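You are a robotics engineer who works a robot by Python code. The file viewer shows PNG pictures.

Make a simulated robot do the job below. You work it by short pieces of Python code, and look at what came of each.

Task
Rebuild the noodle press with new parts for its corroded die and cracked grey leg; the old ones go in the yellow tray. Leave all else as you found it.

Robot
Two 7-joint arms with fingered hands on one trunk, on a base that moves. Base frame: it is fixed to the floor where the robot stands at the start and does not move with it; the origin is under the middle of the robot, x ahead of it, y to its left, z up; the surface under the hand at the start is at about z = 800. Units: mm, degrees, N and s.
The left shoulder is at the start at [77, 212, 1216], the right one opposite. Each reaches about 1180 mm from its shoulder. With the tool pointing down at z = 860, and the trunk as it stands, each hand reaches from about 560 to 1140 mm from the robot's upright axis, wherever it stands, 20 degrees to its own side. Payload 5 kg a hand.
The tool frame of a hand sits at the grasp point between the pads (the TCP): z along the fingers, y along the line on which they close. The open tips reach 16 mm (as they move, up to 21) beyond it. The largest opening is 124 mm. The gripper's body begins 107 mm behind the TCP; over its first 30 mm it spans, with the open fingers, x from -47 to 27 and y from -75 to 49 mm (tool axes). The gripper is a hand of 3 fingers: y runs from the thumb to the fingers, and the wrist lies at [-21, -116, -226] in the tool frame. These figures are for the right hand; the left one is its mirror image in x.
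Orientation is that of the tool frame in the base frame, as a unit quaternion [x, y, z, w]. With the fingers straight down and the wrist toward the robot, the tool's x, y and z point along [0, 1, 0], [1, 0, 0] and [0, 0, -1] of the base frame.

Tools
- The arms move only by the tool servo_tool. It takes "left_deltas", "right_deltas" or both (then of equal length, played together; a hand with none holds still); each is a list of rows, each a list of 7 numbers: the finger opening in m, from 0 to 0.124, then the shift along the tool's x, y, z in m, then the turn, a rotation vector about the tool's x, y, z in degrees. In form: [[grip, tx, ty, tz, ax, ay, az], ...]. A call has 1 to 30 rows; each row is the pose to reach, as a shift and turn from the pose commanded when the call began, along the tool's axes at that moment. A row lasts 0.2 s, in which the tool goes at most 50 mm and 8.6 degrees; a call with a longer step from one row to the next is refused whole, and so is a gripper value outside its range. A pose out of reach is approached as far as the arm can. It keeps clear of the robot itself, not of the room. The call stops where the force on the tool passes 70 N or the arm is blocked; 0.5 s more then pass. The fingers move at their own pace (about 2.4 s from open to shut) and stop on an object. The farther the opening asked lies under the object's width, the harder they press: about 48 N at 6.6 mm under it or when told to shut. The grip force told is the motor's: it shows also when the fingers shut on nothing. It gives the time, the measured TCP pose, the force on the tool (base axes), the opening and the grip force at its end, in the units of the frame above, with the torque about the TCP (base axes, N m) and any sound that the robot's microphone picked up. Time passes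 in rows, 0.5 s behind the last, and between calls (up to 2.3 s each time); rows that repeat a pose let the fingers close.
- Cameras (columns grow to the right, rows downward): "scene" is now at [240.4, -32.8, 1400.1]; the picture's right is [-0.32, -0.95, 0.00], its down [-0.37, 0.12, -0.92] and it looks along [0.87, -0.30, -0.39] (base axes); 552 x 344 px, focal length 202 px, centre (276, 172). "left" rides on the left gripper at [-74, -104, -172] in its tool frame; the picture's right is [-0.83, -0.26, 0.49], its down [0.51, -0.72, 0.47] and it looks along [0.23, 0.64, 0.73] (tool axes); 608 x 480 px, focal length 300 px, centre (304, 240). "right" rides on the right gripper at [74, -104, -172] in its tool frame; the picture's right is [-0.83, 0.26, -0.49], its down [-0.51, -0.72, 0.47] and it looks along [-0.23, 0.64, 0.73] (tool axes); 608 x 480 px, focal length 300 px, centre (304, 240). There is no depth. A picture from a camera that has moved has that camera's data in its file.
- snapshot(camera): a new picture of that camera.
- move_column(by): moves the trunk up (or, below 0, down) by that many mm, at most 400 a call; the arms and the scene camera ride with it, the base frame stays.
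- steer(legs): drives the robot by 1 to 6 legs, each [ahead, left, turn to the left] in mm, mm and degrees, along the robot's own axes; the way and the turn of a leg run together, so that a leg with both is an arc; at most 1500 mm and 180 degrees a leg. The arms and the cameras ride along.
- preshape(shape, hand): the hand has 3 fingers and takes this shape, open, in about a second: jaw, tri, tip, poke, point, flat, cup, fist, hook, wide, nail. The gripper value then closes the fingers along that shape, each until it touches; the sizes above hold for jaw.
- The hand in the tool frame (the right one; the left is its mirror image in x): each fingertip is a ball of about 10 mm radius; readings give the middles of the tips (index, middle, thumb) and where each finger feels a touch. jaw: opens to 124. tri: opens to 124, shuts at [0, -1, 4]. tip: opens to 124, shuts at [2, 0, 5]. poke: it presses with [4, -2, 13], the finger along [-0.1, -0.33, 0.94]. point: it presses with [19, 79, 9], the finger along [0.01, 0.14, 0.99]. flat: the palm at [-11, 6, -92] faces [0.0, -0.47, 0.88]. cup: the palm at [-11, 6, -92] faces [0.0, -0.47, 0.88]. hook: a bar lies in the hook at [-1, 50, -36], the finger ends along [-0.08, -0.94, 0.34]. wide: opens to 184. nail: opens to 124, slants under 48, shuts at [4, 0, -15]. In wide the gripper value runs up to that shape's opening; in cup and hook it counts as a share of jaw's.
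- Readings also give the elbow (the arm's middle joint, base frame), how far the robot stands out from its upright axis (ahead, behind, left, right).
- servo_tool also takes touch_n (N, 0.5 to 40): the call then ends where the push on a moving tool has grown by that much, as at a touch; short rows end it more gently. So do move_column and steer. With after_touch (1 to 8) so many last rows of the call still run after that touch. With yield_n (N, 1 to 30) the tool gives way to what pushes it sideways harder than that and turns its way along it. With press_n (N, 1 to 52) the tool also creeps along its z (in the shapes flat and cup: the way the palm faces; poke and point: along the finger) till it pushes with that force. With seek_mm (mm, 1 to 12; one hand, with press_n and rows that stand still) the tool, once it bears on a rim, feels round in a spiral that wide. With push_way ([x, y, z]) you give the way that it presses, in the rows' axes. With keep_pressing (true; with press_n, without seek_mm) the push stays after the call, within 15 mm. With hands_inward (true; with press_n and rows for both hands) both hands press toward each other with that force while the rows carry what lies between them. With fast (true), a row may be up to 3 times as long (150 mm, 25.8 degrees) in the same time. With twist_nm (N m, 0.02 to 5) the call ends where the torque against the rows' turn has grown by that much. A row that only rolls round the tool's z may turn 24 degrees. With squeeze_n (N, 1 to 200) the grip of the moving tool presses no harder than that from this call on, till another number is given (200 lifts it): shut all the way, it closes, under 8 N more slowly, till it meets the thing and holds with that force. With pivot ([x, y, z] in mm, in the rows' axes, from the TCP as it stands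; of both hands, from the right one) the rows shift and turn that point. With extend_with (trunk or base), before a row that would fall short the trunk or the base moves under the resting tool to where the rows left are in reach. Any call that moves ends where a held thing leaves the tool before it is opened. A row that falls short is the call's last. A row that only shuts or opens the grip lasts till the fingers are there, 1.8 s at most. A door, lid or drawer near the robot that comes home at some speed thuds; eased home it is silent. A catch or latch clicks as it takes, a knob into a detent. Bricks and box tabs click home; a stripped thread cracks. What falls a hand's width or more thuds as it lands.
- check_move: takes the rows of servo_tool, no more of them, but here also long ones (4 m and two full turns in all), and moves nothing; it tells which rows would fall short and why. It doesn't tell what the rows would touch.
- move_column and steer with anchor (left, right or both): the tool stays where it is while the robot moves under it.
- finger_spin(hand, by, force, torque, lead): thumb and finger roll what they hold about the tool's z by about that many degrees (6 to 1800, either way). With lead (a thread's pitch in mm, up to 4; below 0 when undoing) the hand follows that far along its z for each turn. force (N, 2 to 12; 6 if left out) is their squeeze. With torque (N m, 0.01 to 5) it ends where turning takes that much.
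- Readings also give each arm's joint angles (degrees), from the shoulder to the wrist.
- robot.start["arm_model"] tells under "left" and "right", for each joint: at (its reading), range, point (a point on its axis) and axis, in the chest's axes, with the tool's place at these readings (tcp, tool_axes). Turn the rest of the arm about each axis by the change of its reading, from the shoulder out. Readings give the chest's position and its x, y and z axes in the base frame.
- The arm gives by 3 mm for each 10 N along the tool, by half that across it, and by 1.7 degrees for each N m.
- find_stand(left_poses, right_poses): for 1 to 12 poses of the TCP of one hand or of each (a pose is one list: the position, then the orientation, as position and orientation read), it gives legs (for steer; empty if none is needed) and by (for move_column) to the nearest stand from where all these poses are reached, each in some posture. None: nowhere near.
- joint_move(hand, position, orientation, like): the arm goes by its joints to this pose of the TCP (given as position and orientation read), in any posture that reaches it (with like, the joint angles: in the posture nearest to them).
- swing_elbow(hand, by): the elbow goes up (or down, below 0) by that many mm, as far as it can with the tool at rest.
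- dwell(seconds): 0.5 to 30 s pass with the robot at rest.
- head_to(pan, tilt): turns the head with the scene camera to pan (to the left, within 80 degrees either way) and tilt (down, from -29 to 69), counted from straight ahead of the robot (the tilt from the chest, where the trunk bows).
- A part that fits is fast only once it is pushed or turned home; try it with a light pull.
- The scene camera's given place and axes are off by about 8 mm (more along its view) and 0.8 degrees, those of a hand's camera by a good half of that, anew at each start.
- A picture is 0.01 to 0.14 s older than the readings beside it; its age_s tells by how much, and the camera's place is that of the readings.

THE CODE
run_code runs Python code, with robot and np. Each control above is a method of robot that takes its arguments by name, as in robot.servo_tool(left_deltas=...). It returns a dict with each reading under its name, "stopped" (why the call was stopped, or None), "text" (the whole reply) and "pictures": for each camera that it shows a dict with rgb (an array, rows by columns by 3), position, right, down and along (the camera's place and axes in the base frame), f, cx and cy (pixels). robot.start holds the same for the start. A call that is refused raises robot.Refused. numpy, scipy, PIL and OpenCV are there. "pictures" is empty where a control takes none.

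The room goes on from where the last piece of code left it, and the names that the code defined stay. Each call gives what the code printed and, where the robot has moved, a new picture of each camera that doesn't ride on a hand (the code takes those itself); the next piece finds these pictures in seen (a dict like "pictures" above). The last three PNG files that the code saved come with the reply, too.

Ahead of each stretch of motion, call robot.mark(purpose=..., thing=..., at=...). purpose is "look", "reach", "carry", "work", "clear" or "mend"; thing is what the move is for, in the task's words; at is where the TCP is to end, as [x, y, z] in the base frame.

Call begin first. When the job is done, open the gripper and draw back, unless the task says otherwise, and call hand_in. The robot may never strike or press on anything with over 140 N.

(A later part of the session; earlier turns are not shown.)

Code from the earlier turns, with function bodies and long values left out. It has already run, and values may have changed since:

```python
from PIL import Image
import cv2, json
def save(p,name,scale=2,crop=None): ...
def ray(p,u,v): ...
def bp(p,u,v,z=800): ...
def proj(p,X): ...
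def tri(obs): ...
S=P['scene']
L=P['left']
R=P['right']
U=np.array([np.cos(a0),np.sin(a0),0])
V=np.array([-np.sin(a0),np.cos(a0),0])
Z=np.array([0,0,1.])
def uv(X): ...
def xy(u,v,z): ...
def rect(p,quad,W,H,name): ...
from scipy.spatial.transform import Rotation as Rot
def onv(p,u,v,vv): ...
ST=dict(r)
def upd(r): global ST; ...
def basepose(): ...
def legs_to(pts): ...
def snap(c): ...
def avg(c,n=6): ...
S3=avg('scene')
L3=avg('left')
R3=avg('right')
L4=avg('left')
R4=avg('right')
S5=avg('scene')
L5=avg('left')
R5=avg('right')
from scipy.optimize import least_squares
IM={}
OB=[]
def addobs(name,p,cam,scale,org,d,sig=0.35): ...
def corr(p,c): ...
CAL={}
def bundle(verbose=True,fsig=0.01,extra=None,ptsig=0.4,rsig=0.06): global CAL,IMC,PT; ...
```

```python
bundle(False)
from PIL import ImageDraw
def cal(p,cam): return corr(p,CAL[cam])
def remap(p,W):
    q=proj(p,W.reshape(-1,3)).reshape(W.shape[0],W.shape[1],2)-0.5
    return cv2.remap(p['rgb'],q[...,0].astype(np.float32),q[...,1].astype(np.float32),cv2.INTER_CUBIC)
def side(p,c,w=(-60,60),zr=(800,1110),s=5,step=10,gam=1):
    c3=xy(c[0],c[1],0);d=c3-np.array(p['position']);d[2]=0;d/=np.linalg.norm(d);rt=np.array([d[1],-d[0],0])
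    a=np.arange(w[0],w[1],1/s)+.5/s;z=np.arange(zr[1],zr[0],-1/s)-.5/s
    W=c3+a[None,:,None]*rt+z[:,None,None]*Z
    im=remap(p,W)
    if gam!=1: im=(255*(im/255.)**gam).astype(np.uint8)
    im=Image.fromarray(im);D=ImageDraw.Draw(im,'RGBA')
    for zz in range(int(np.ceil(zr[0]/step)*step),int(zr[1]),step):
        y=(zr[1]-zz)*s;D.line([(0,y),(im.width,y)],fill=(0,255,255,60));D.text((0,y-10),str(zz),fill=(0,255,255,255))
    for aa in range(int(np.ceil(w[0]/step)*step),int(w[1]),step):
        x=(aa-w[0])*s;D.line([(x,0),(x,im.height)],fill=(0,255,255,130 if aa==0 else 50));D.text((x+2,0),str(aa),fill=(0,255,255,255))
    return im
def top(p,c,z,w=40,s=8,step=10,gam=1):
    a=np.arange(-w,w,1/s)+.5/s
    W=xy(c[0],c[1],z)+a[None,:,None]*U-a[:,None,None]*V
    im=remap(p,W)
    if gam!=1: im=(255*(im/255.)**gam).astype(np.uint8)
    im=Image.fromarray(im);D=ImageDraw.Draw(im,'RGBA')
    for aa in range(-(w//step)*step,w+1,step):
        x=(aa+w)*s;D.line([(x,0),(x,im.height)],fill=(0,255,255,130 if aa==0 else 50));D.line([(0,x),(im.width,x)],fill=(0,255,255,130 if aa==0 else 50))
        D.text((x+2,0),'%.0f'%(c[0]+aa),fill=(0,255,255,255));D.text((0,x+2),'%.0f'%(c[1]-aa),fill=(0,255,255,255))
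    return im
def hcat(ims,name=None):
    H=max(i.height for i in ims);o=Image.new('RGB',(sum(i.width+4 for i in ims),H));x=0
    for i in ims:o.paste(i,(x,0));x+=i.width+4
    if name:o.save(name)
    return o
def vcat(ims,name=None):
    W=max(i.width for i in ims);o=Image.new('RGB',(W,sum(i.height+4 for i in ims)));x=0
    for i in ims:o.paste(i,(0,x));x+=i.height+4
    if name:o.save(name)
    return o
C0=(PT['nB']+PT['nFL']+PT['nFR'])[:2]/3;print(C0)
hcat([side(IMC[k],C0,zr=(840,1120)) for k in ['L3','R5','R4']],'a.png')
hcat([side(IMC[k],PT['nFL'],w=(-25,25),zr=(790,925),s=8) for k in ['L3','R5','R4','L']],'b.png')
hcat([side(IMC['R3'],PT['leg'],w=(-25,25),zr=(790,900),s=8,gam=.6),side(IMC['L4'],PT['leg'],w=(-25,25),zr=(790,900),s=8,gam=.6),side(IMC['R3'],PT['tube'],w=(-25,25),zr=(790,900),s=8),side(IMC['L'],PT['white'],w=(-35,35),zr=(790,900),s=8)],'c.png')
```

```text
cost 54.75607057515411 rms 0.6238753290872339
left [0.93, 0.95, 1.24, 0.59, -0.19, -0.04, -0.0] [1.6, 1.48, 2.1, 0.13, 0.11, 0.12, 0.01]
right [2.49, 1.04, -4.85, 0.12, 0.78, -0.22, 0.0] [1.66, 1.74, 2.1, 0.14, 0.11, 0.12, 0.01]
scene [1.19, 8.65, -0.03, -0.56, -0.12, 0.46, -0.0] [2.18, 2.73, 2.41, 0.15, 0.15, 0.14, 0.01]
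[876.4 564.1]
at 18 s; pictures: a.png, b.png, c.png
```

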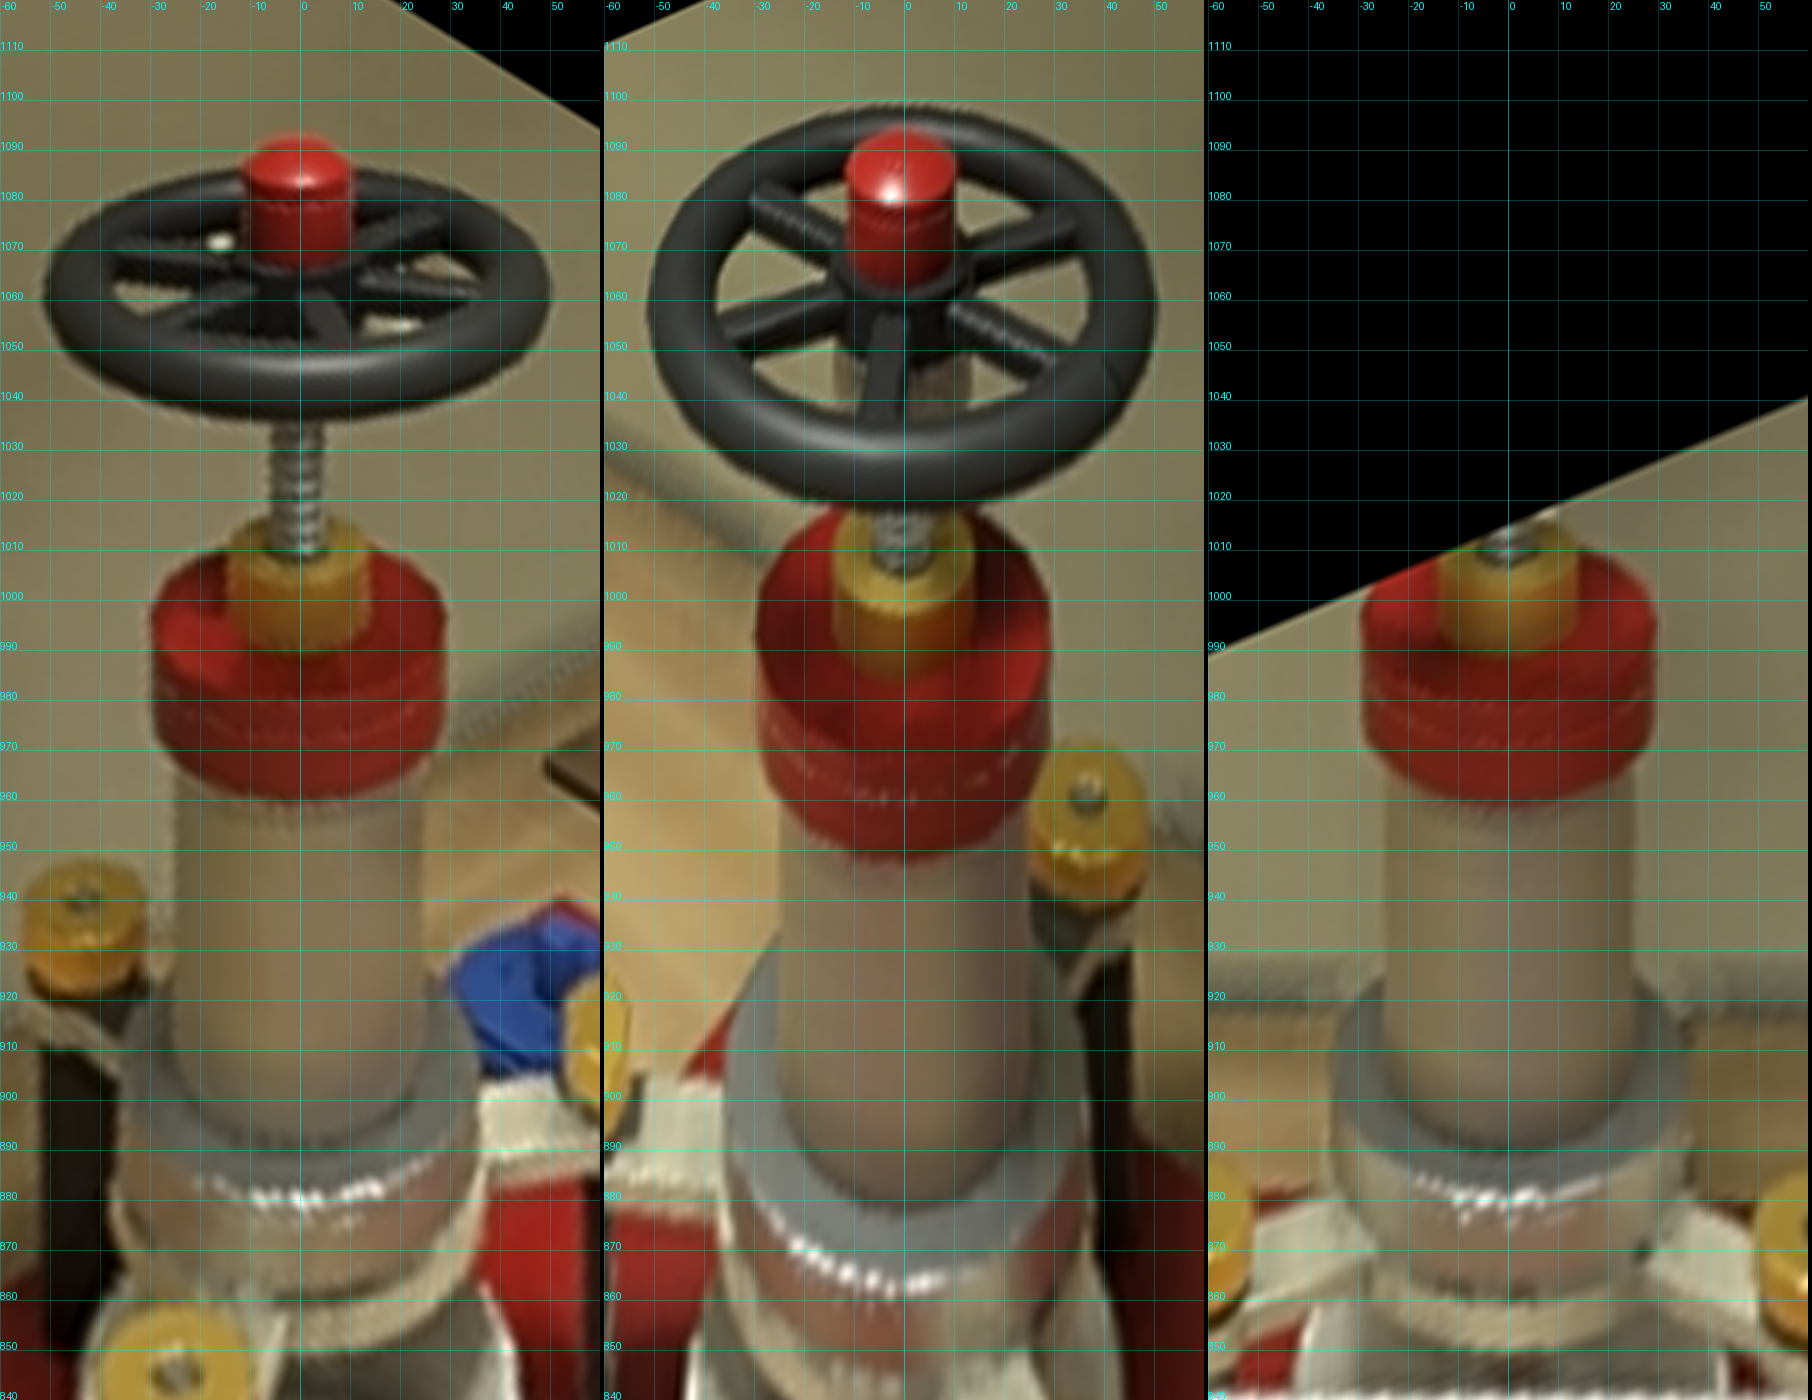

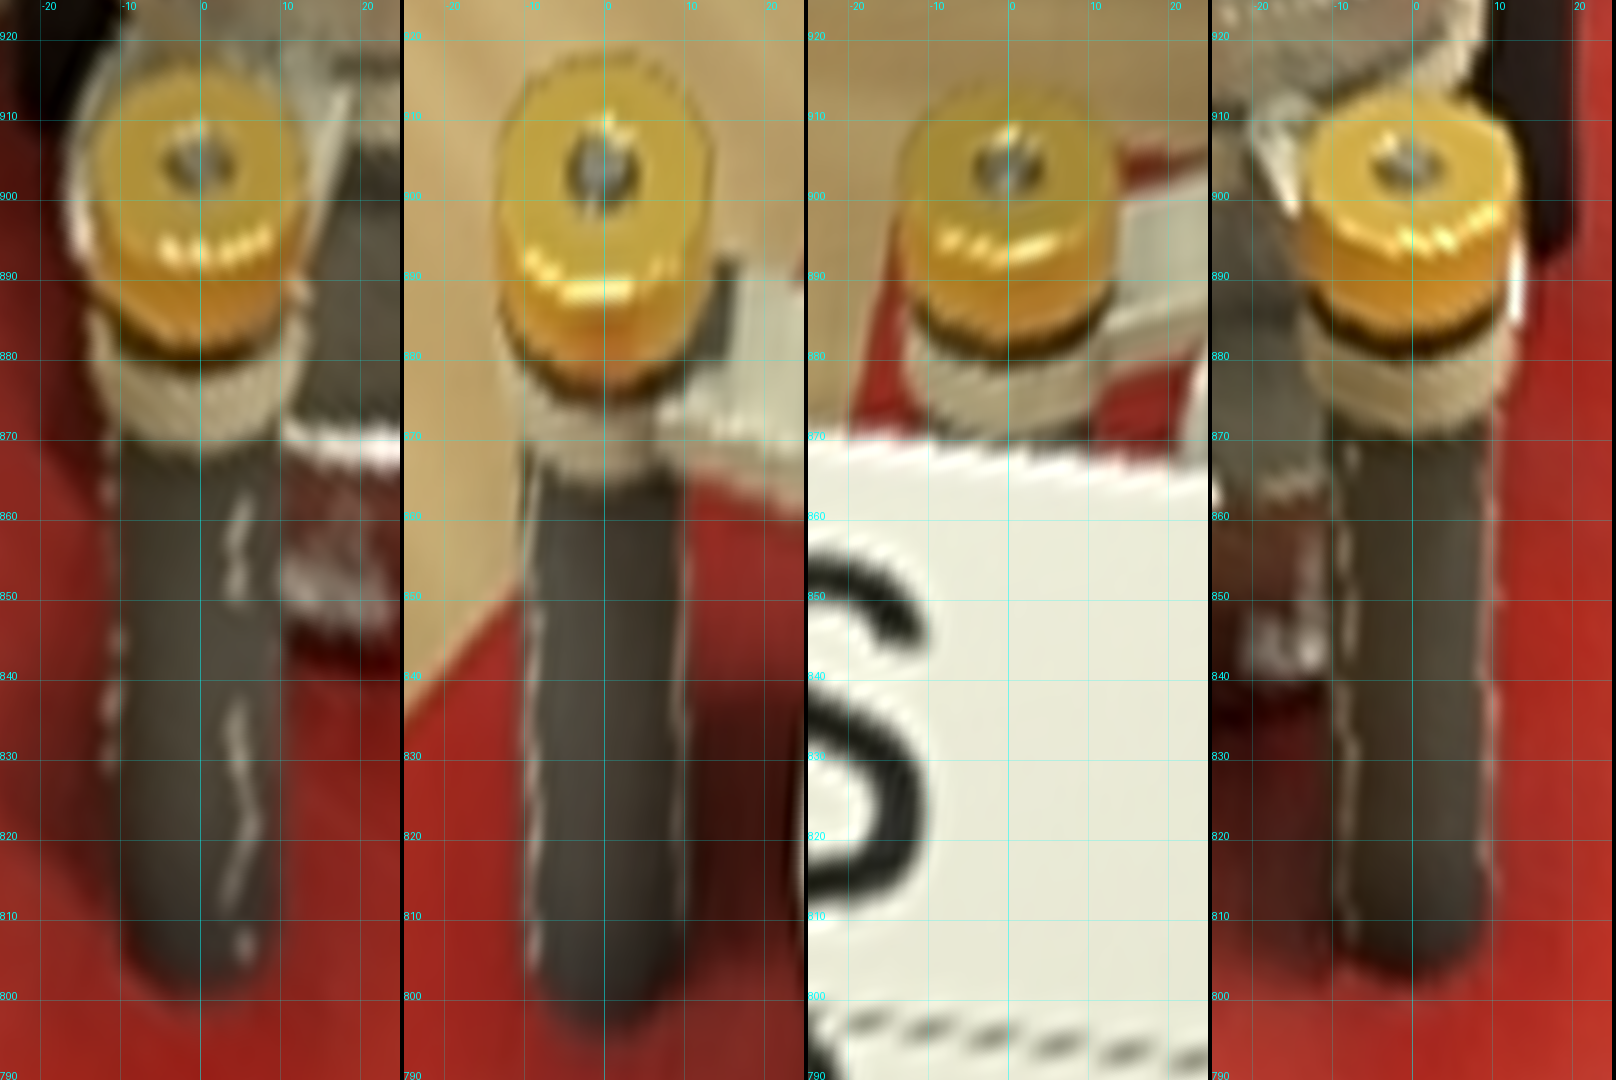

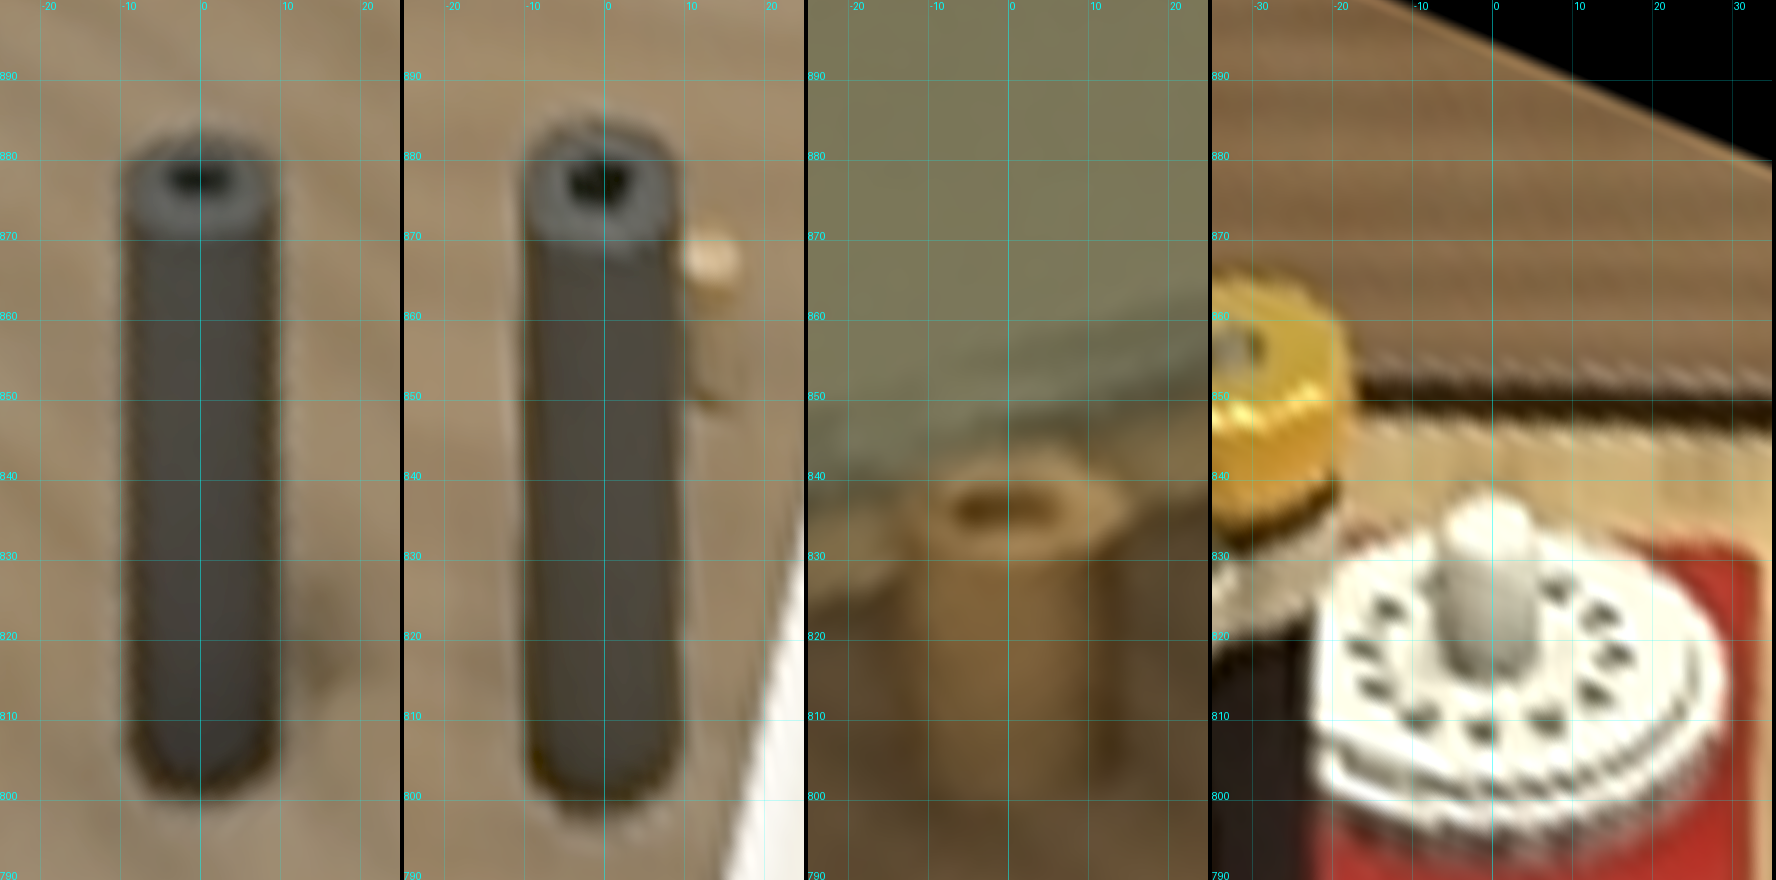

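```python
cTL=xy(*PT['cTL']);cTR=xy(*PT['cTR'])
cBL,e=tri([(IMC['S5'],160+160/7,130+1116/7),(IMC['R'],100+235/4,50+1320/4),(IMC['S3'],210+345/9,170+1510/9)]);print(uv(cBL),e)
ex=(cTR-cTL);Wc=np.linalg.norm(ex);ex/=Wc;ey=cBL-cTL;ey-=ex*(ey@ex);Hc=np.linalg.norm(ey);ey/=Hc;print(Wc,Hc)
def cardview(p,x0,x1,y0,y1,s=6):
    a=np.arange(x0,x1,1/s);b=np.arange(y0,y1,1/s)
    return Image.fromarray(remap(p,cTL+a[None,:,None]*ex+b[:,None,None]*ey))
hcat([cardview(IMC['R'],10,115,35,205,8),cardview(IMC['L3'],10,115,35,205,8)],'a.png')
hcat([cardview(IMC['R3'],205,415,110,210,8)],'b.png')
vcat([cardview(IMC['R'],10,215,195,290,7),cardview(IMC['R'],110,215,115,205,7)],'c.png')
```

```text
[616.3 147.7 804.8] [[-0.3, 0.1], [-0.4, -0.8], [0.4, 0.1]]
421.09284190213134 300.9216180067238
at 18 s; pictures: a.png, b.png, c.png
```

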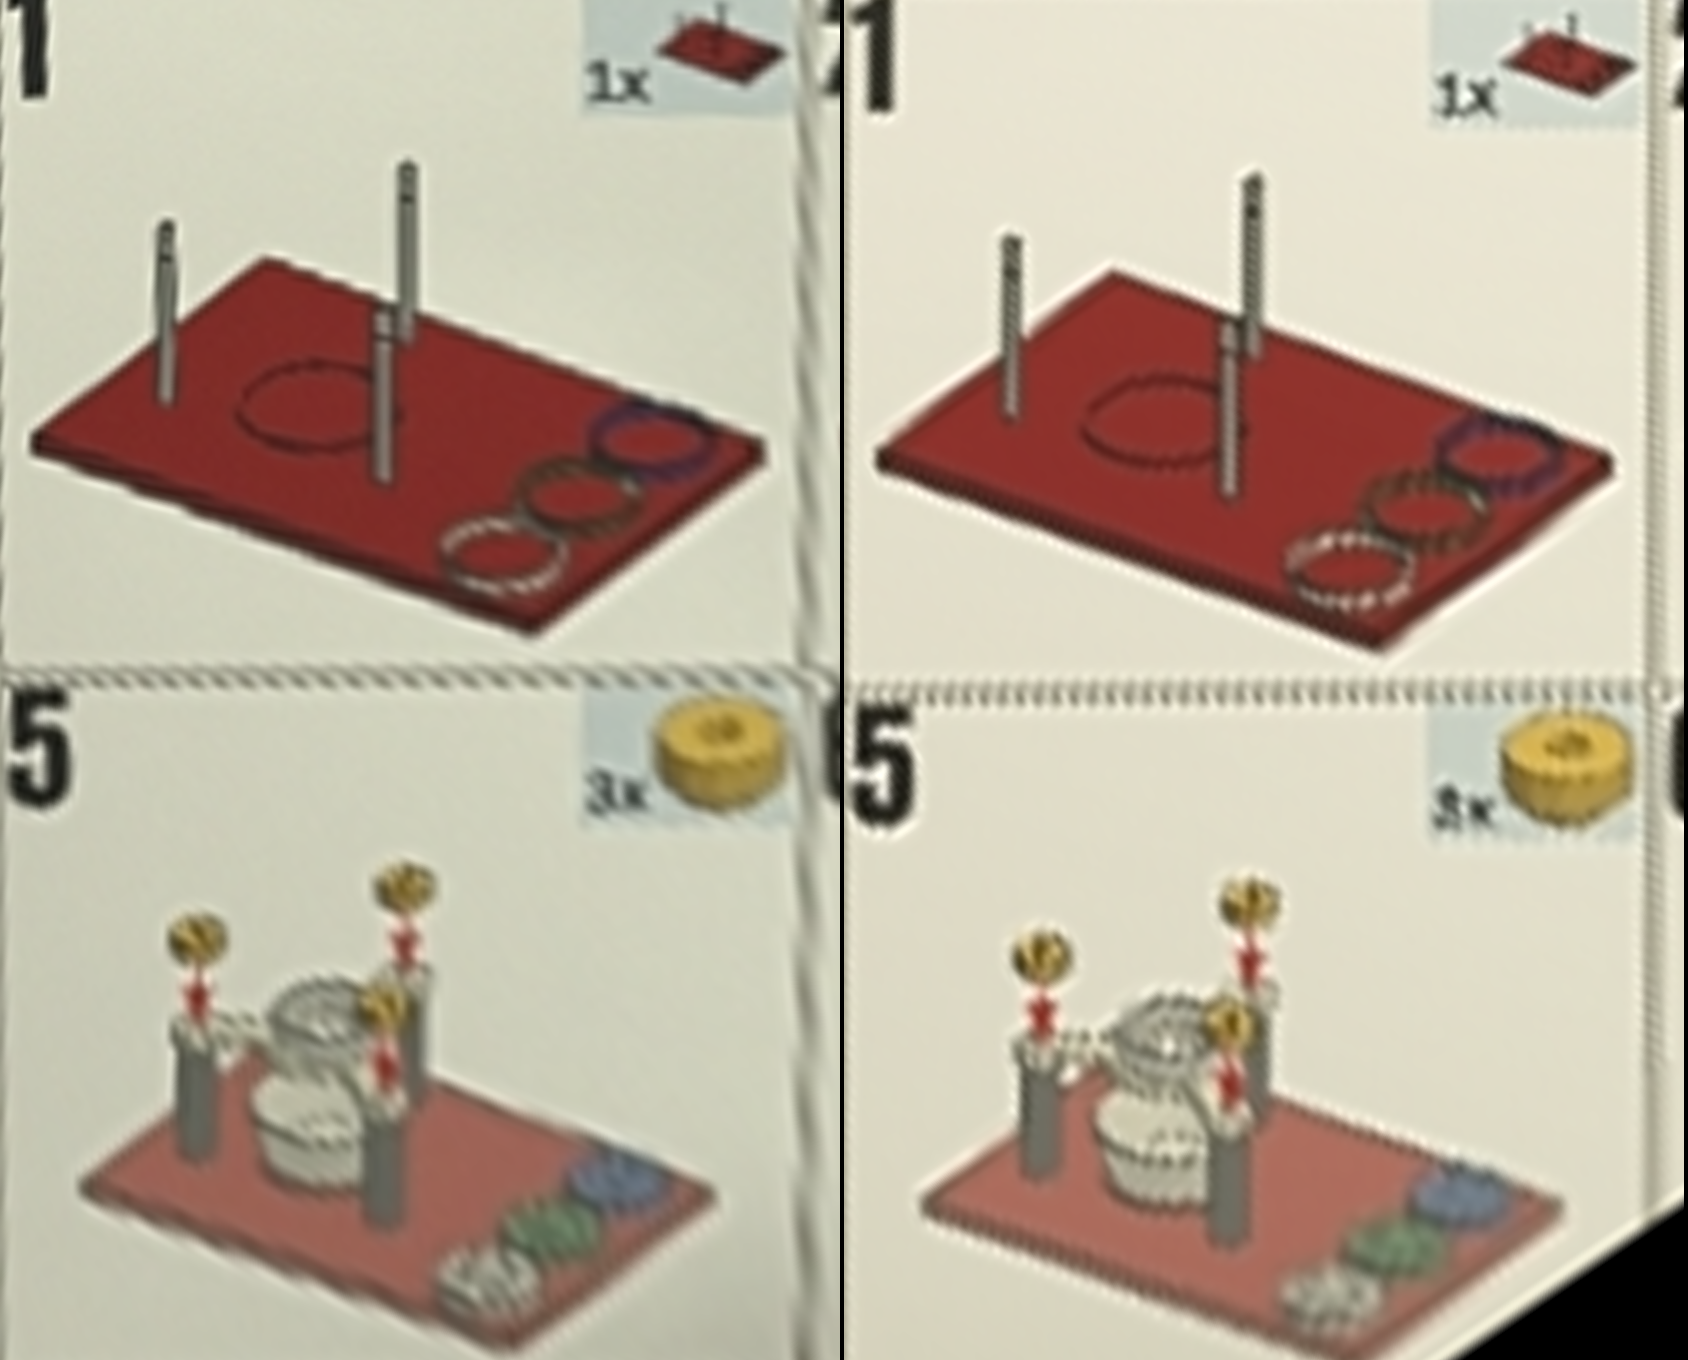

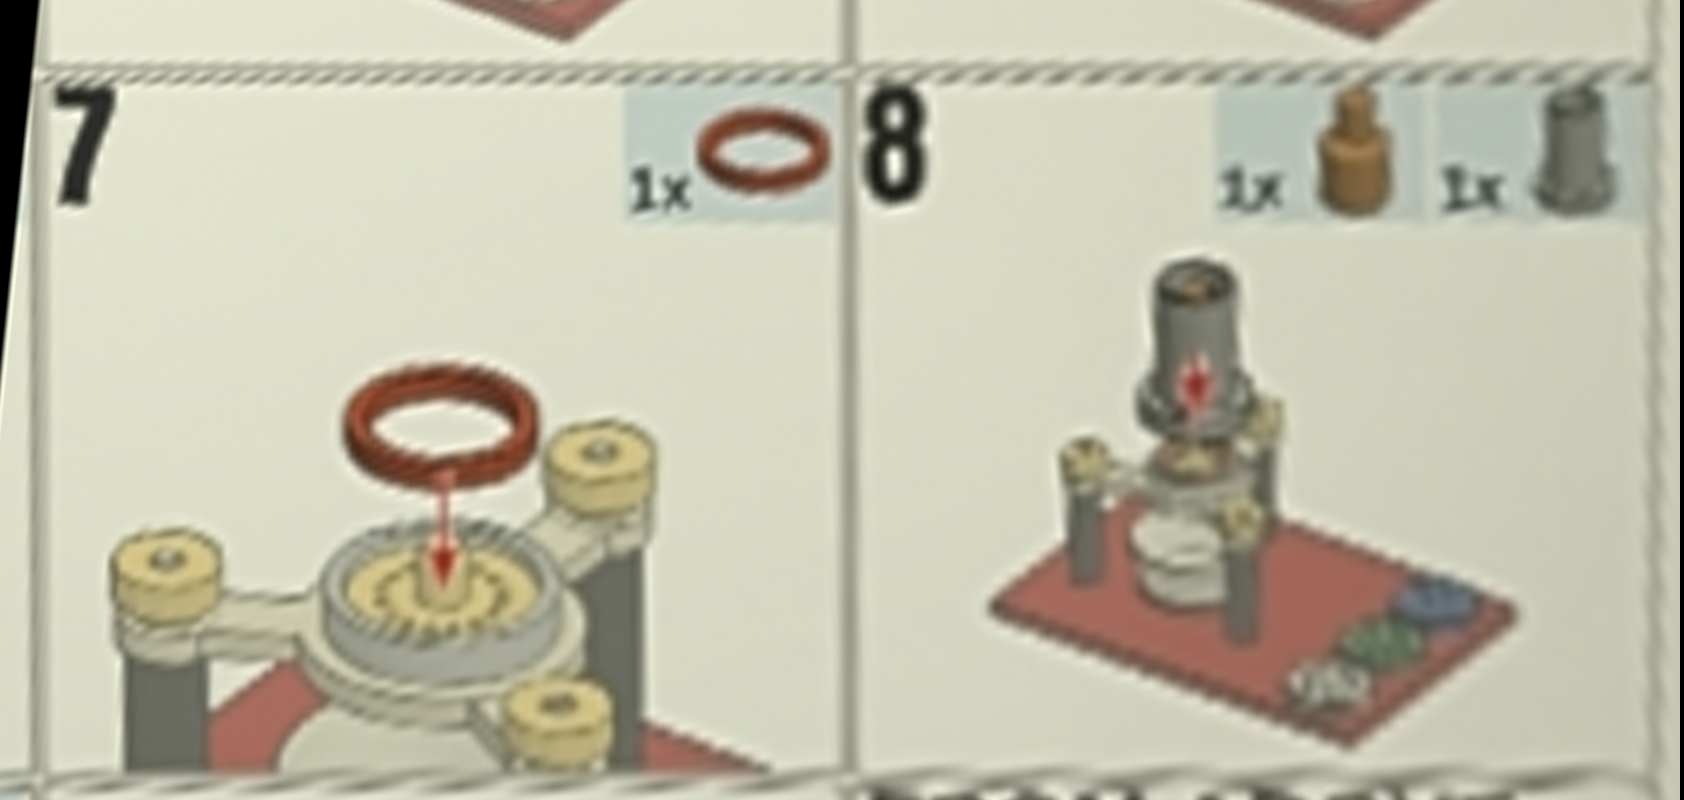

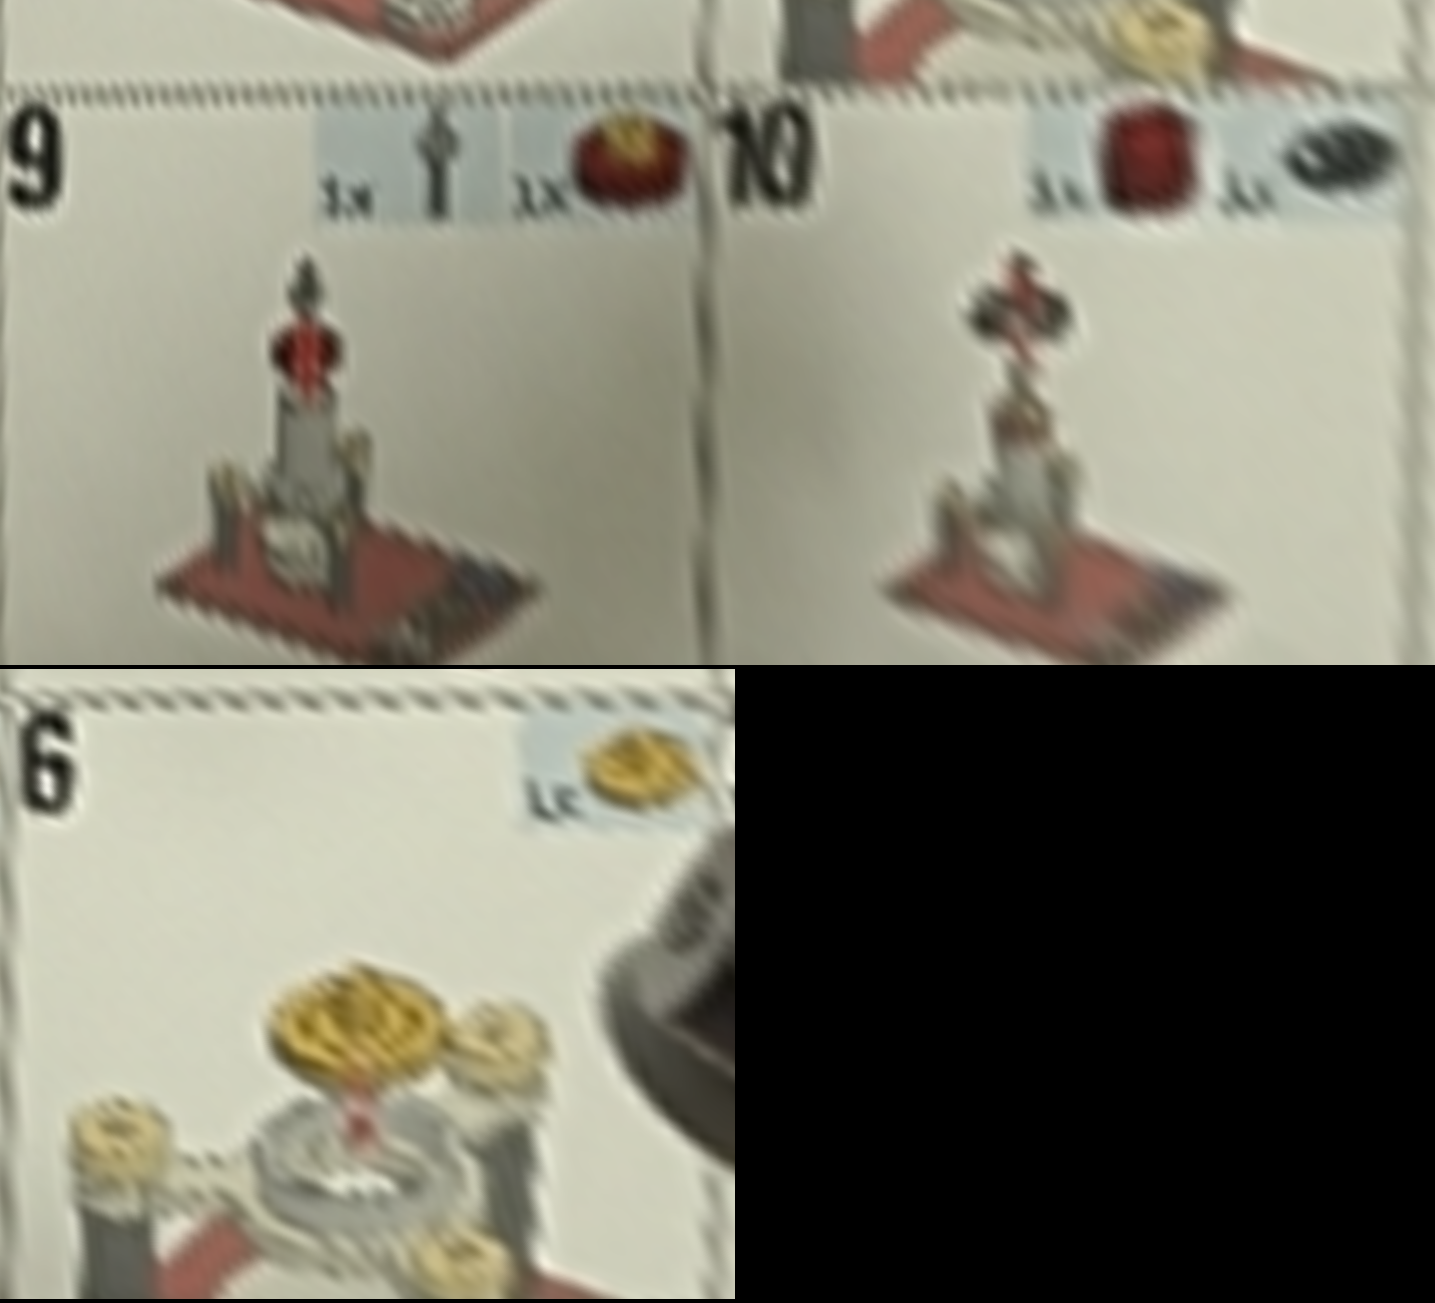

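```python
AM=robot.start['arm_model']
def fk(hand,q,st=None):
    st=st or ST;m=AM[hand];Rm=np.eye(3);t=np.zeros(3);pts=[];axs=[]
    for i in range(7):
        p=Rm@np.array(m['point'][i])+t;a=Rm@np.array(m['axis'][i]);a/=np.linalg.norm(a);pts.append(p);axs.append(a)
        Ri=Rot.from_rotvec(a*np.radians(q[i]-m['at'][i])).as_matrix()
        Rm=Ri@Rm;t=Ri@(t-p)+p
    tcp=Rm@np.array(m['tcp'])+t;T=Rm@np.array(m['tool_axes']).T
    Rc=np.array(st['chest axes']).T;pc=np.array(st['chest position'])
    return np.array(pts)@Rc.T+pc,np.array(axs)@Rc.T,Rc@tcp+pc,Rc@T
pts,axs,tcp,T=fk('right',ST['right_joint angles']);print(uv(pts),uv(axs*100),uv(tcp),uv(ST['right_position']),uv(ST['right_elbow']));print(T,Rot.from_quat(ST['right_orientation']).as_matrix())
print('in tool',(pts-tcp)@T,(axs@T)*100)
p=IMC['S5'];im=Image.fromarray(p['rgb']).resize((552*3,344*3),Image.LANCZOS);D=ImageDraw.Draw(im)
for h in ['left','right']:
    pts,axs,tcp,T=fk(h,ST[h+'_joint angles'])
    def circ(X,r,col):
        c=proj(p,X)*3;d=(X-p['position'])@p['along'];rr=3*r*p['f']/d
        if d>50:D.ellipse([c[0]-rr,c[1]-rr,c[0]+rr,c[1]+rr],outline=col)
    for t in np.linspace(0,1,9): circ(pts[3]*(1-t)+pts[5]*t,3,'red')
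    for t in [.5,.625,.75]: circ(pts[3]*(1-t)+pts[5]*t,70,'blue')
    circ(pts[5],45,'yellow');circ(pts[6],3,'green');circ(tcp,3,'green')
im.save('a.png')
```

```text
[[1009.8 -263.1 1375.4]
 [1093.5 -262.9 1375.4]
 [1219.7 -205.4 1338.3]
 [1501.3  -38.3 1259.2]
 [1415.5   72.5 1298.9]
 [1189.1  246.4 1392.3]
 [1189.2  279.8 1348.6]] [[100.    0.2   0. ]
 [  0.1 -54.3 -83.9]
 [ 87.9  40.1 -25.9]
 [ 31.9  -9.1  94.3]
 [-75.4  57.9  31.1]
 [-65.3 -60.3 -45.9]
 [  0.   60.6 -79.6]] [1168.1  363.2 1167.3] [1166.7  362.6 1168.7] [1501.   -39.4 1260.6]
[[-0.8  0.6  0. ]
 [ 0.6  0.8  0. ]
 [-0.   0.  -1. ]] [[-0.8  0.6  0. ]
 [ 0.6  0.8  0. ]
 [-0.   0.  -1. ]]
in tool [[ 159.6 -624.8 -211.6]
 [  75.9 -624.9 -211.3]
 [ -50.3 -567.9 -173.6]
 [-332.2 -402.2  -92.8]
 [-246.9 -290.9 -132.2]
 [ -21.3 -115.8 -225.5]
 [ -21.4  -82.6 -181.6]] [[-100.    -0.1    0.3]
 [   0.3  -54.7   83.7]
 [ -87.9   39.7   26.3]
 [ -32.2   -8.8  -94.3]
 [  75.1   58.3  -31.1]
 [  65.6  -60.3   45.4]
 [   0.    60.2   79.9]]
at 18 s; pictures: a.png
```

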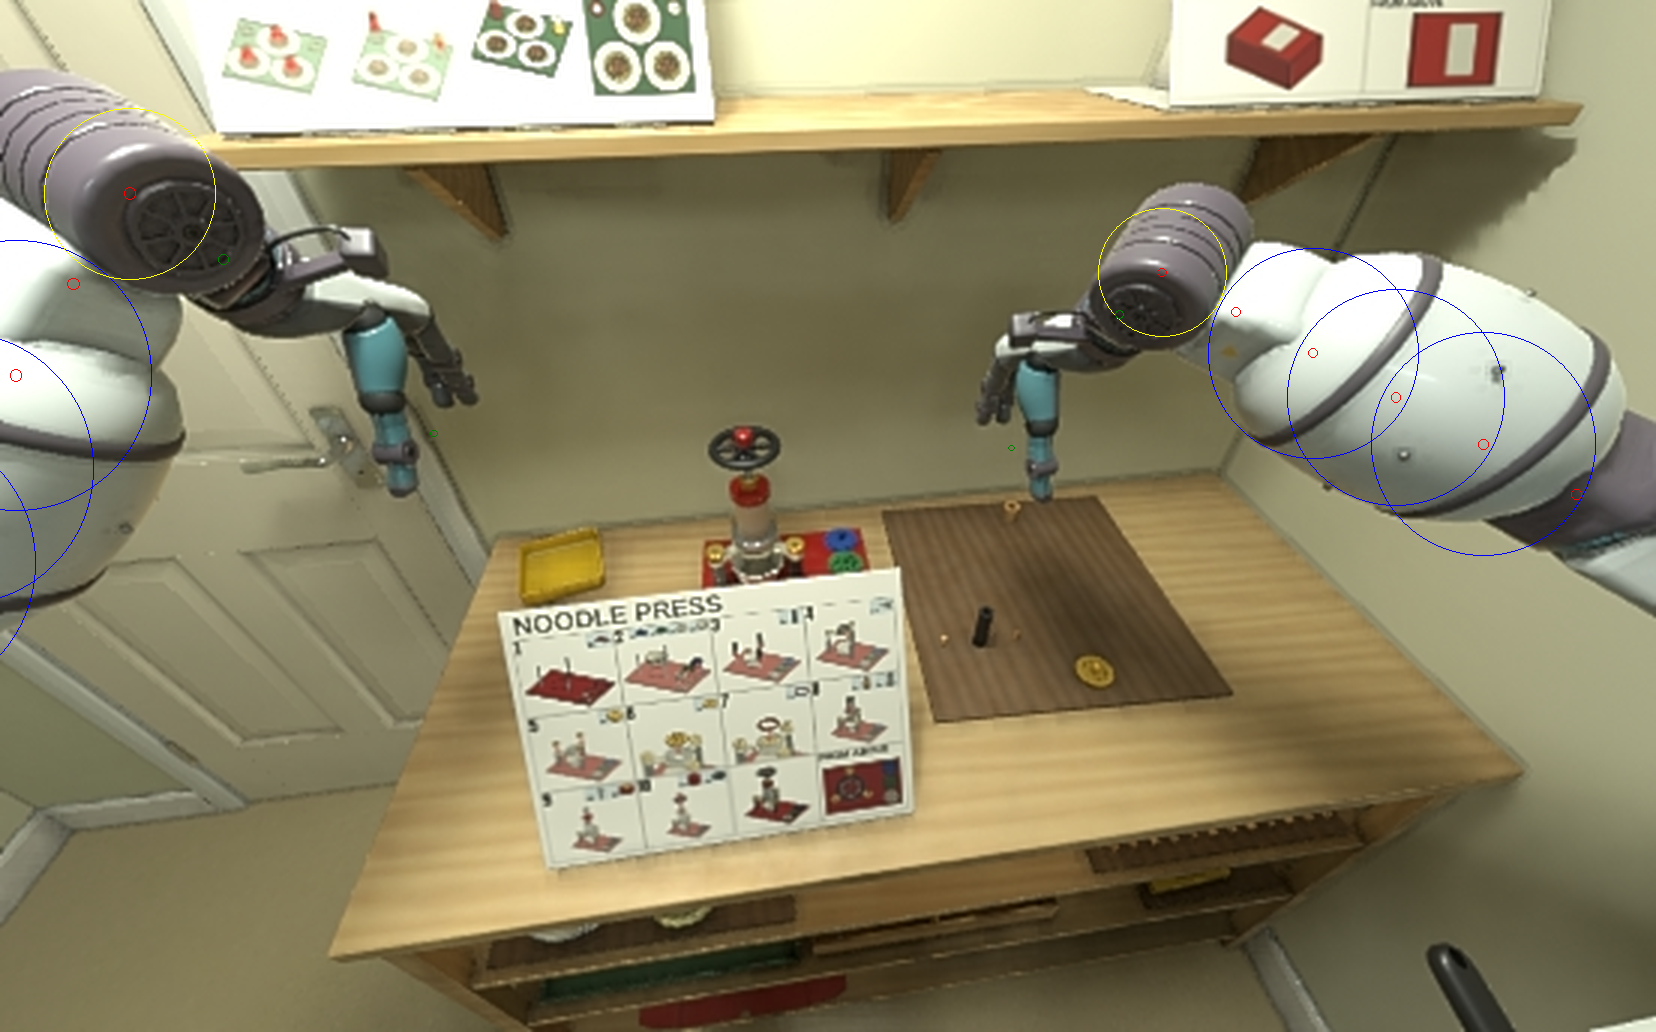

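```python
B=np.array([U,V,Z]).T  # uv->base
def ori(psi=0,phi=0,rho=0):
    R0=np.array([[-1,0,0],[0,1,0],[0,0,-1.]]).T
    return Rot.from_euler('z',psi,degrees=True).as_matrix()@R0@Rot.from_euler('y',phi,degrees=True).as_matrix()@Rot.from_euler('x',rho,degrees=True).as_matrix()
def swivel(pts):
    s,e,w=pts[1],pts[3],pts[5];n=(w-s)/np.linalg.norm(w-s);d=e-s;d-=n*(d@n);up=Z-n*(Z@n);up/=np.linalg.norm(up)
    return np.degrees(np.arcsin(np.clip(d@up/np.linalg.norm(d),-1,1)))
def ik(hand,p,Rm,q0,sw=None):
    pb=B@np.array(p,float);Rb=B@Rm;rg=np.array(AM[hand]['range']);q0=np.clip(np.array(q0,float),rg[:,0]+.1,rg[:,1]-.1)
    def f(q):
        pts,ax,t,T=fk(hand,q)
        r=list(t-pb)+list(np.degrees(Rot.from_matrix(T@Rb.T).as_rotvec())*3)+list((q-q0)*.003)
        if sw is not None:r.append((swivel(pts)-sw)*.1)
        return r
    s=least_squares(f,q0,bounds=(rg[:,0],rg[:,1]));return s.x,np.linalg.norm(s.fun[:6])
def dbox(P_,lo,hi): return np.linalg.norm(np.maximum(np.maximum(np.array(lo)-P_,P_-np.array(hi)),0),axis=-1)
_a,_b=np.meshgrid(np.linspace(0,1,44),np.linspace(0,1,16))
CARD=np.c_[(614+422*_a).ravel(),(302-152*_b).ravel(),(1067-262*_b).ravel()]
_br=np.array([[0,v,z] for v in np.linspace(555,730,12) for z in np.linspace(1320,1440,9) if z>=1440-(v-555)*120/175-1])
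BRK=np.vstack([_br+[u,0,0] for u in (578,598,1103,1123)])
def spheres(hand,q):
    pts,ax,t,T=fk(hand,q);e,w=pts[3],pts[5];o=[]
    n=ax[4]*np.sign(ax[4]@(w-e))
    for d,r in [(70,50),(110,65),(150,76),(200,78),(250,72),(300,55),(350,52),(410,60)]: o.append((w-n*d,r))
    for t_ in np.linspace(0,1,5): o.append((pts[1]*(1-t_)+e*t_,65))
    o+= [(w+ax[5]*25,53),(w-ax[5]*25,53)]
    m=1 if hand=='right' else -1
    for c,r in [([-21*m,-75,-175],45),([74*m,-104,-172],24),([30*m,-95,-180],20),([-10*m,-25,-125],45),([-5*m,15,-100],36)]: o.append((t+T@np.array(c),r))
    return uv(np.array([a for a,b in o])),np.array([b for a,b in o])
def clear(hand,q):
    c,r=spheres(hand,q)
    return dict(card=round((np.linalg.norm(c[:,None]-CARD[None],axis=2).min(1)-r).min()),shelf=round((dbox(c,[425,500,1436],[1850,760,1800])-r).min()),brk=round((np.linalg.norm(c[:,None]-BRK[None],axis=2).min(1)-r).min()),wall=round((725-c[:,1]-r).min()),low=round((c[:,2]-r).min()))
def test(hand,p,Rm,sws=(-20,0,20,45),q0=None):
    q=q0 if q0 is not None else ST[hand+'_joint angles']
    for sw in sws:
        qq,e=ik(hand,p,Rm,q,sw);print('  sw',sw,'err %.1f'%e,qq.round(0),clear(hand,qq),'elbow',uv(fk(hand,qq)[0][3]).round(0))
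print('now',swivel(fk('right',ST['right_joint angles'])[0]),swivel(fk('left',ST['left_joint angles'])[0]))
for nm,p,Rm in [('side0',(876,564,952),ori(0,60)),('side20',(876,564,952),ori(20,60)),('park',(1250,560,866),ori(0,60)),('park-20',(1250,560,866),ori(-20,60)),
  ('die0',(876,564,905),ori(0)),('die45',(876,564,905),ori(45)),('FL0',(815,531,875),ori(0)),('FL45',(815,531,875),ori(45)),('FL90',(815,531,875),ori(90)),('B45',(878,634,900),ori(45)),('FR45',(936,527,900),ori(45)),('leg45',(1194,375,872),ori(45))]:
    print(nm);test('right',p,Rm)
```

```text
now -19.289311609351255 -40.22440653360618
side0
  sw -20 err 0.0 [  60.   32.  -67.   73.  -85.   20. -148.] {'card': 61, 'shelf': 312, 'brk': 329, 'wall': 110, 'low': 961} elbow [1317.   81. 1126.]
  sw 0 err 0.0 [  73.   34.  -90.   73.  -50.    8. -168.] {'card': 70, 'shelf': 299, 'brk': 321, 'wall': 110, 'low': 961} elbow [1331.  116. 1200.]
  sw 20 err 0.2 [  74.   34.  -92.   73.  -45.    7. -172.] {'card': 70, 'shelf': 296, 'brk': 320, 'wall': 110, 'low': 961} elbow [1331.  118. 1207.]
  sw 45 err 0.5 [  74.   34.  -92.   73.  -45.    7. -172.] {'card': 70, 'shelf': 295, 'brk': 320, 'wall': 110, 'low': 961} elbow [1331.  119. 1208.]
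side20
  sw -20 err 17.0 [  53.   19.  -37.   60.  -89.   53. -172.] {'card': 54, 'shelf': 298, 'brk': 273, 'wall': 88, 'low': 967} elbow [1227.   85. 1073.]
  sw 0 err 17.1 [  53.   19.  -38.   60.  -88.   53. -172.] {'card': 55, 'shelf': 298, 'brk': 273, 'wall': 88, 'low': 967} elbow [1229.   86. 1075.]
  sw 20 err 17.1 [  53.   19.  -39.   60.  -88.   52. -172.] {'card': 56, 'shelf': 298, 'brk': 273, 'wall': 88, 'low': 967} elbow [1231.   87. 1077.]
  sw 45 err 17.1 [  54.   20.  -40.   60.  -87.   52. -172.] {'card': 58, 'shelf': 298, 'brk': 273, 'wall': 88, 'low': 967} elbow [1233.   87. 1079.]
park
  sw -20 err 43.2 [  41.   36.  -20.   58.  -90.   50. -172.] {'card': 291, 'shelf': 368, 'brk': 408, 'wall': 130, 'low': 891} elbow [1361.  -18. 1062.]
  sw 0 err 43.2 [  41.   36.  -20.   58.  -89.   50. -172.] {'card': 291, 'shelf': 368, 'brk': 408, 'wall': 130, 'low': 891} elbow [1362.  -18. 1062.]
  sw 20 err 43.2 [  41.   36.  -21.   58.  -89.   49. -172.] {'card': 292, 'shelf': 368, 'brk': 407, 'wall': 130, 'low': 891} elbow [1363.  -18. 1063.]
  sw 45 err 43.2 [  41.   36.  -21.   58.  -89.   49. -172.] {'card': 292, 'shelf': 368, 'brk': 407, 'wall': 130, 'low': 891} elbow [1364.  -18. 1064.]
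park-20
  sw -20 err 0.2 [  63.   52.  -88.   62. -164.  -17.  -51.] {'card': 289, 'shelf': 391, 'brk': 444, 'wall': 145, 'low': 875} elbow [1447.    7. 1195.]
  sw 0 err 0.1 [  63.   52.  -88.   62. -164.  -17.  -51.] {'card': 289, 'shelf': 391, 'brk': 444, 'wall': 145, 'low': 875} elbow [1447.    7. 1195.]
  sw 20 err 0.0 [  70.   52.  -99.   62. -146.  -19.  -63.] {'card': 289, 'shelf': 376, 'brk': 444, 'wall': 145, 'low': 875} elbow [1445.   23. 1218.]
  sw 45 err 0.0 [  86.   46. -134.   62. -107.  -30.  -82.] {'card': 289, 'shelf': 332, 'brk': 444, 'wall': 145, 'low': 875} elbow [1419.   77. 1283.]
die0
  sw -20 err 0.0 [  69.   20.  -74.   74. -148.   66. -121.] {'card': -1, 'shelf': 242, 'brk': 298, 'wall': 110, 'low': 969} elbow [1222.  149. 1165.]
  sw 0 err 0.0 [  82.   21.  -95.   74. -138.   58. -110.] {'card': 42, 'shelf': 224, 'brk': 264, 'wall': 110, 'low': 969} elbow [1230.  179. 1246.]
  sw 20 err 0.0 [  93.   18. -115.   74. -128.   49.  -99.] {'card': 73, 'shelf': 185, 'brk': 228, 'wall': 110, 'low': 969} elbow [1208.  200. 1326.]
  sw 45 err 0.0 [ 105.    9. -138.   74. -118.   36.  -87.] {'card': 82, 'shelf': 146, 'brk': 199, 'wall': 110, 'low': 969} elbow [1145.  213. 1412.]
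die45
  sw -20 err 5.8 [  91.   22. -111.   69.  -93.   28. -172.] {'card': 84, 'shelf': 183, 'brk': 218, 'wall': 114, 'low': 969} elbow [1240.  189. 1311.]
  sw 0 err 5.7 [  92.   22. -114.   69.  -92.   27. -172.] {'card': 87, 'shelf': 179, 'brk': 214, 'wall': 114, 'low': 969} elbow [1238.  191. 1318.]
  sw 20 err 5.6 [  93.   21. -116.   69.  -90.   26. -172.] {'card': 89, 'shelf': 175, 'brk': 211, 'wall': 114, 'low': 969} elbow [1234.  193. 1326.]
  sw 45 err 5.7 [  95.   20. -118.   69.  -88.   24. -172.] {'card': 92, 'shelf': 171, 'brk': 207, 'wall': 114, 'low': 969} elbow [1230.  195. 1335.]
FL0
  sw -20 err 0.0 [  68.   16.  -78.   75. -151.   67. -115.] {'card': -29, 'shelf': 276, 'brk': 343, 'wall': 143, 'low': 939} elbow [1188.  150. 1150.]
  sw 0 err 0.0 [  80.   16.  -97.   75. -141.   60. -103.] {'card': 11, 'shelf': 253, 'brk': 301, 'wall': 143, 'low': 939} elbow [1191.  184. 1230.]
  sw 20 err 0.0 [  92.   13. -117.   75. -132.   52.  -92.] {'card': 42, 'shelf': 213, 'brk': 261, 'wall': 143, 'low': 939} elbow [1167.  207. 1310.]
  sw 45 err 0.0 [ 103.    4. -139.   75. -121.   39.  -79.] {'card': 42, 'shelf': 170, 'brk': 236, 'wall': 143, 'low': 939} elbow [1101.  216. 1395.]
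FL45
  sw -20 err 0.2 [  74.   20.  -86.   69. -114.   42. -172.] {'card': 7, 'shelf': 257, 'brk': 294, 'wall': 144, 'low': 939} elbow [1223.  163. 1196.]
  sw 0 err 0.0 [  80.   20.  -95.   69. -109.   37. -169.] {'card': 25, 'shelf': 242, 'brk': 277, 'wall': 144, 'low': 939} elbow [1222.  176. 1230.]
  sw 20 err 0.0 [  91.   17. -115.   69.  -97.   26. -164.] {'card': 56, 'shelf': 203, 'brk': 242, 'wall': 144, 'low': 939} elbow [1202.  199. 1304.]
  sw 45 err 0.0 [ 102.    9. -139.   69.  -74.   11. -168.] {'card': 81, 'shelf': 160, 'brk': 208, 'wall': 144, 'low': 939} elbow [1144.  214. 1384.]
FL90
  sw -20 err 21.0 [  98.    4. -147.   51. -164.  -41. -105.] {'card': 102, 'shelf': 157, 'brk': 200, 'wall': 127, 'low': 940} elbow [1107.  216. 1350.]
  sw 0 err 21.0 [  98.    4. -147.   51. -164.  -41. -105.] {'card': 102, 'shelf': 157, 'brk': 200, 'wall': 127, 'low': 940} elbow [1107.  216. 1350.]
  sw 20 err 21.0 [  98.    4. -147.   50. -164.  -41. -105.] {'card': 102, 'shelf': 157, 'brk': 200, 'wall': 127, 'low': 940} elbow [1107.  216. 1350.]
  sw 45 err 21.0 [  98.    4. -147.   50. -164.  -41. -105.] {'card': 102, 'shelf': 157, 'brk': 200, 'wall': 127, 'low': 940} elbow [1107.  216. 1350.]
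B45
  sw -20 err 25.5 [  91.   16. -115.   57.  -91.   25. -172.] {'card': 95, 'shelf': 173, 'brk': 206, 'wall': 57, 'low': 966} elbow [1190.  202. 1308.]
  sw 0 err 25.5 [  91.   16. -116.   57.  -91.   25. -172.] {'card': 96, 'shelf': 172, 'brk': 205, 'wall': 57, 'low': 966} elbow [1190.  203. 1310.]
  sw 20 err 25.5 [  92.   15. -116.   57.  -90.   24. -172.] {'card': 96, 'shelf': 171, 'brk': 204, 'wall': 57, 'low': 966} elbow [1189.  203. 1312.]
  sw 45 err 25.5 [  92.   15. -117.   57.  -89.   24. -172.] {'card': 97, 'shelf': 170, 'brk': 203, 'wall': 57, 'low': 966} elbow [1188.  204. 1314.]
FR45
  sw -20 err 2.7 [  91.   30. -111.   77.  -96.   28. -172.] {'card': 73, 'shelf': 201, 'brk': 238, 'wall': 149, 'low': 964} elbow [1305.  163. 1313.]
  sw 0 err 2.4 [  93.   30. -115.   77.  -94.   26. -172.] {'card': 73, 'shelf': 195, 'brk': 233, 'wall': 149, 'low': 964} elbow [1300.  167. 1326.]
  sw 20 err 2.2 [  95.   28. -119.   77.  -91.   23. -172.] {'card': 73, 'shelf': 187, 'brk': 227, 'wall': 149, 'low': 964} elbow [1293.  172. 1341.]
  sw 45 err 2.3 [  98.   27. -125.   77.  -87.   20. -172.] {'card': 73, 'shelf': 177, 'brk': 218, 'wall': 149, 'low': 964} elbow [1282.  178. 1362.]
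leg45
  sw -20 err 9.1 [ 111.   52. -147.   99.  -98.    6. -172.] {'card': 150, 'shelf': 283, 'brk': 391, 'wall': 304, 'low': 936} elbow [1457.   47. 1418.]
  sw 0 err 9.1 [ 111.   52. -147.   99.  -98.    6. -172.] {'card': 150, 'shelf': 283, 'brk': 391, 'wall': 304, 'low': 936} elbow [1457.   47. 1418.]
  sw 20 err 9.1 [ 111.   52. -147.   99.  -98.    6. -172.] {'card': 150, 'shelf': 283, 'brk': 391, 'wall': 304, 'low': 936} elbow [1457.   47. 1418.]
  sw 45 err 9.1 [ 111.   52. -147.   99.  -98.    6. -172.] {'card': 150, 'shelf': 283, 'brk': 391, 'wall': 304, 'low': 936} elbow [1457.   47. 1418.]
at 18 s; pictures: none, as the robot has not moved
```

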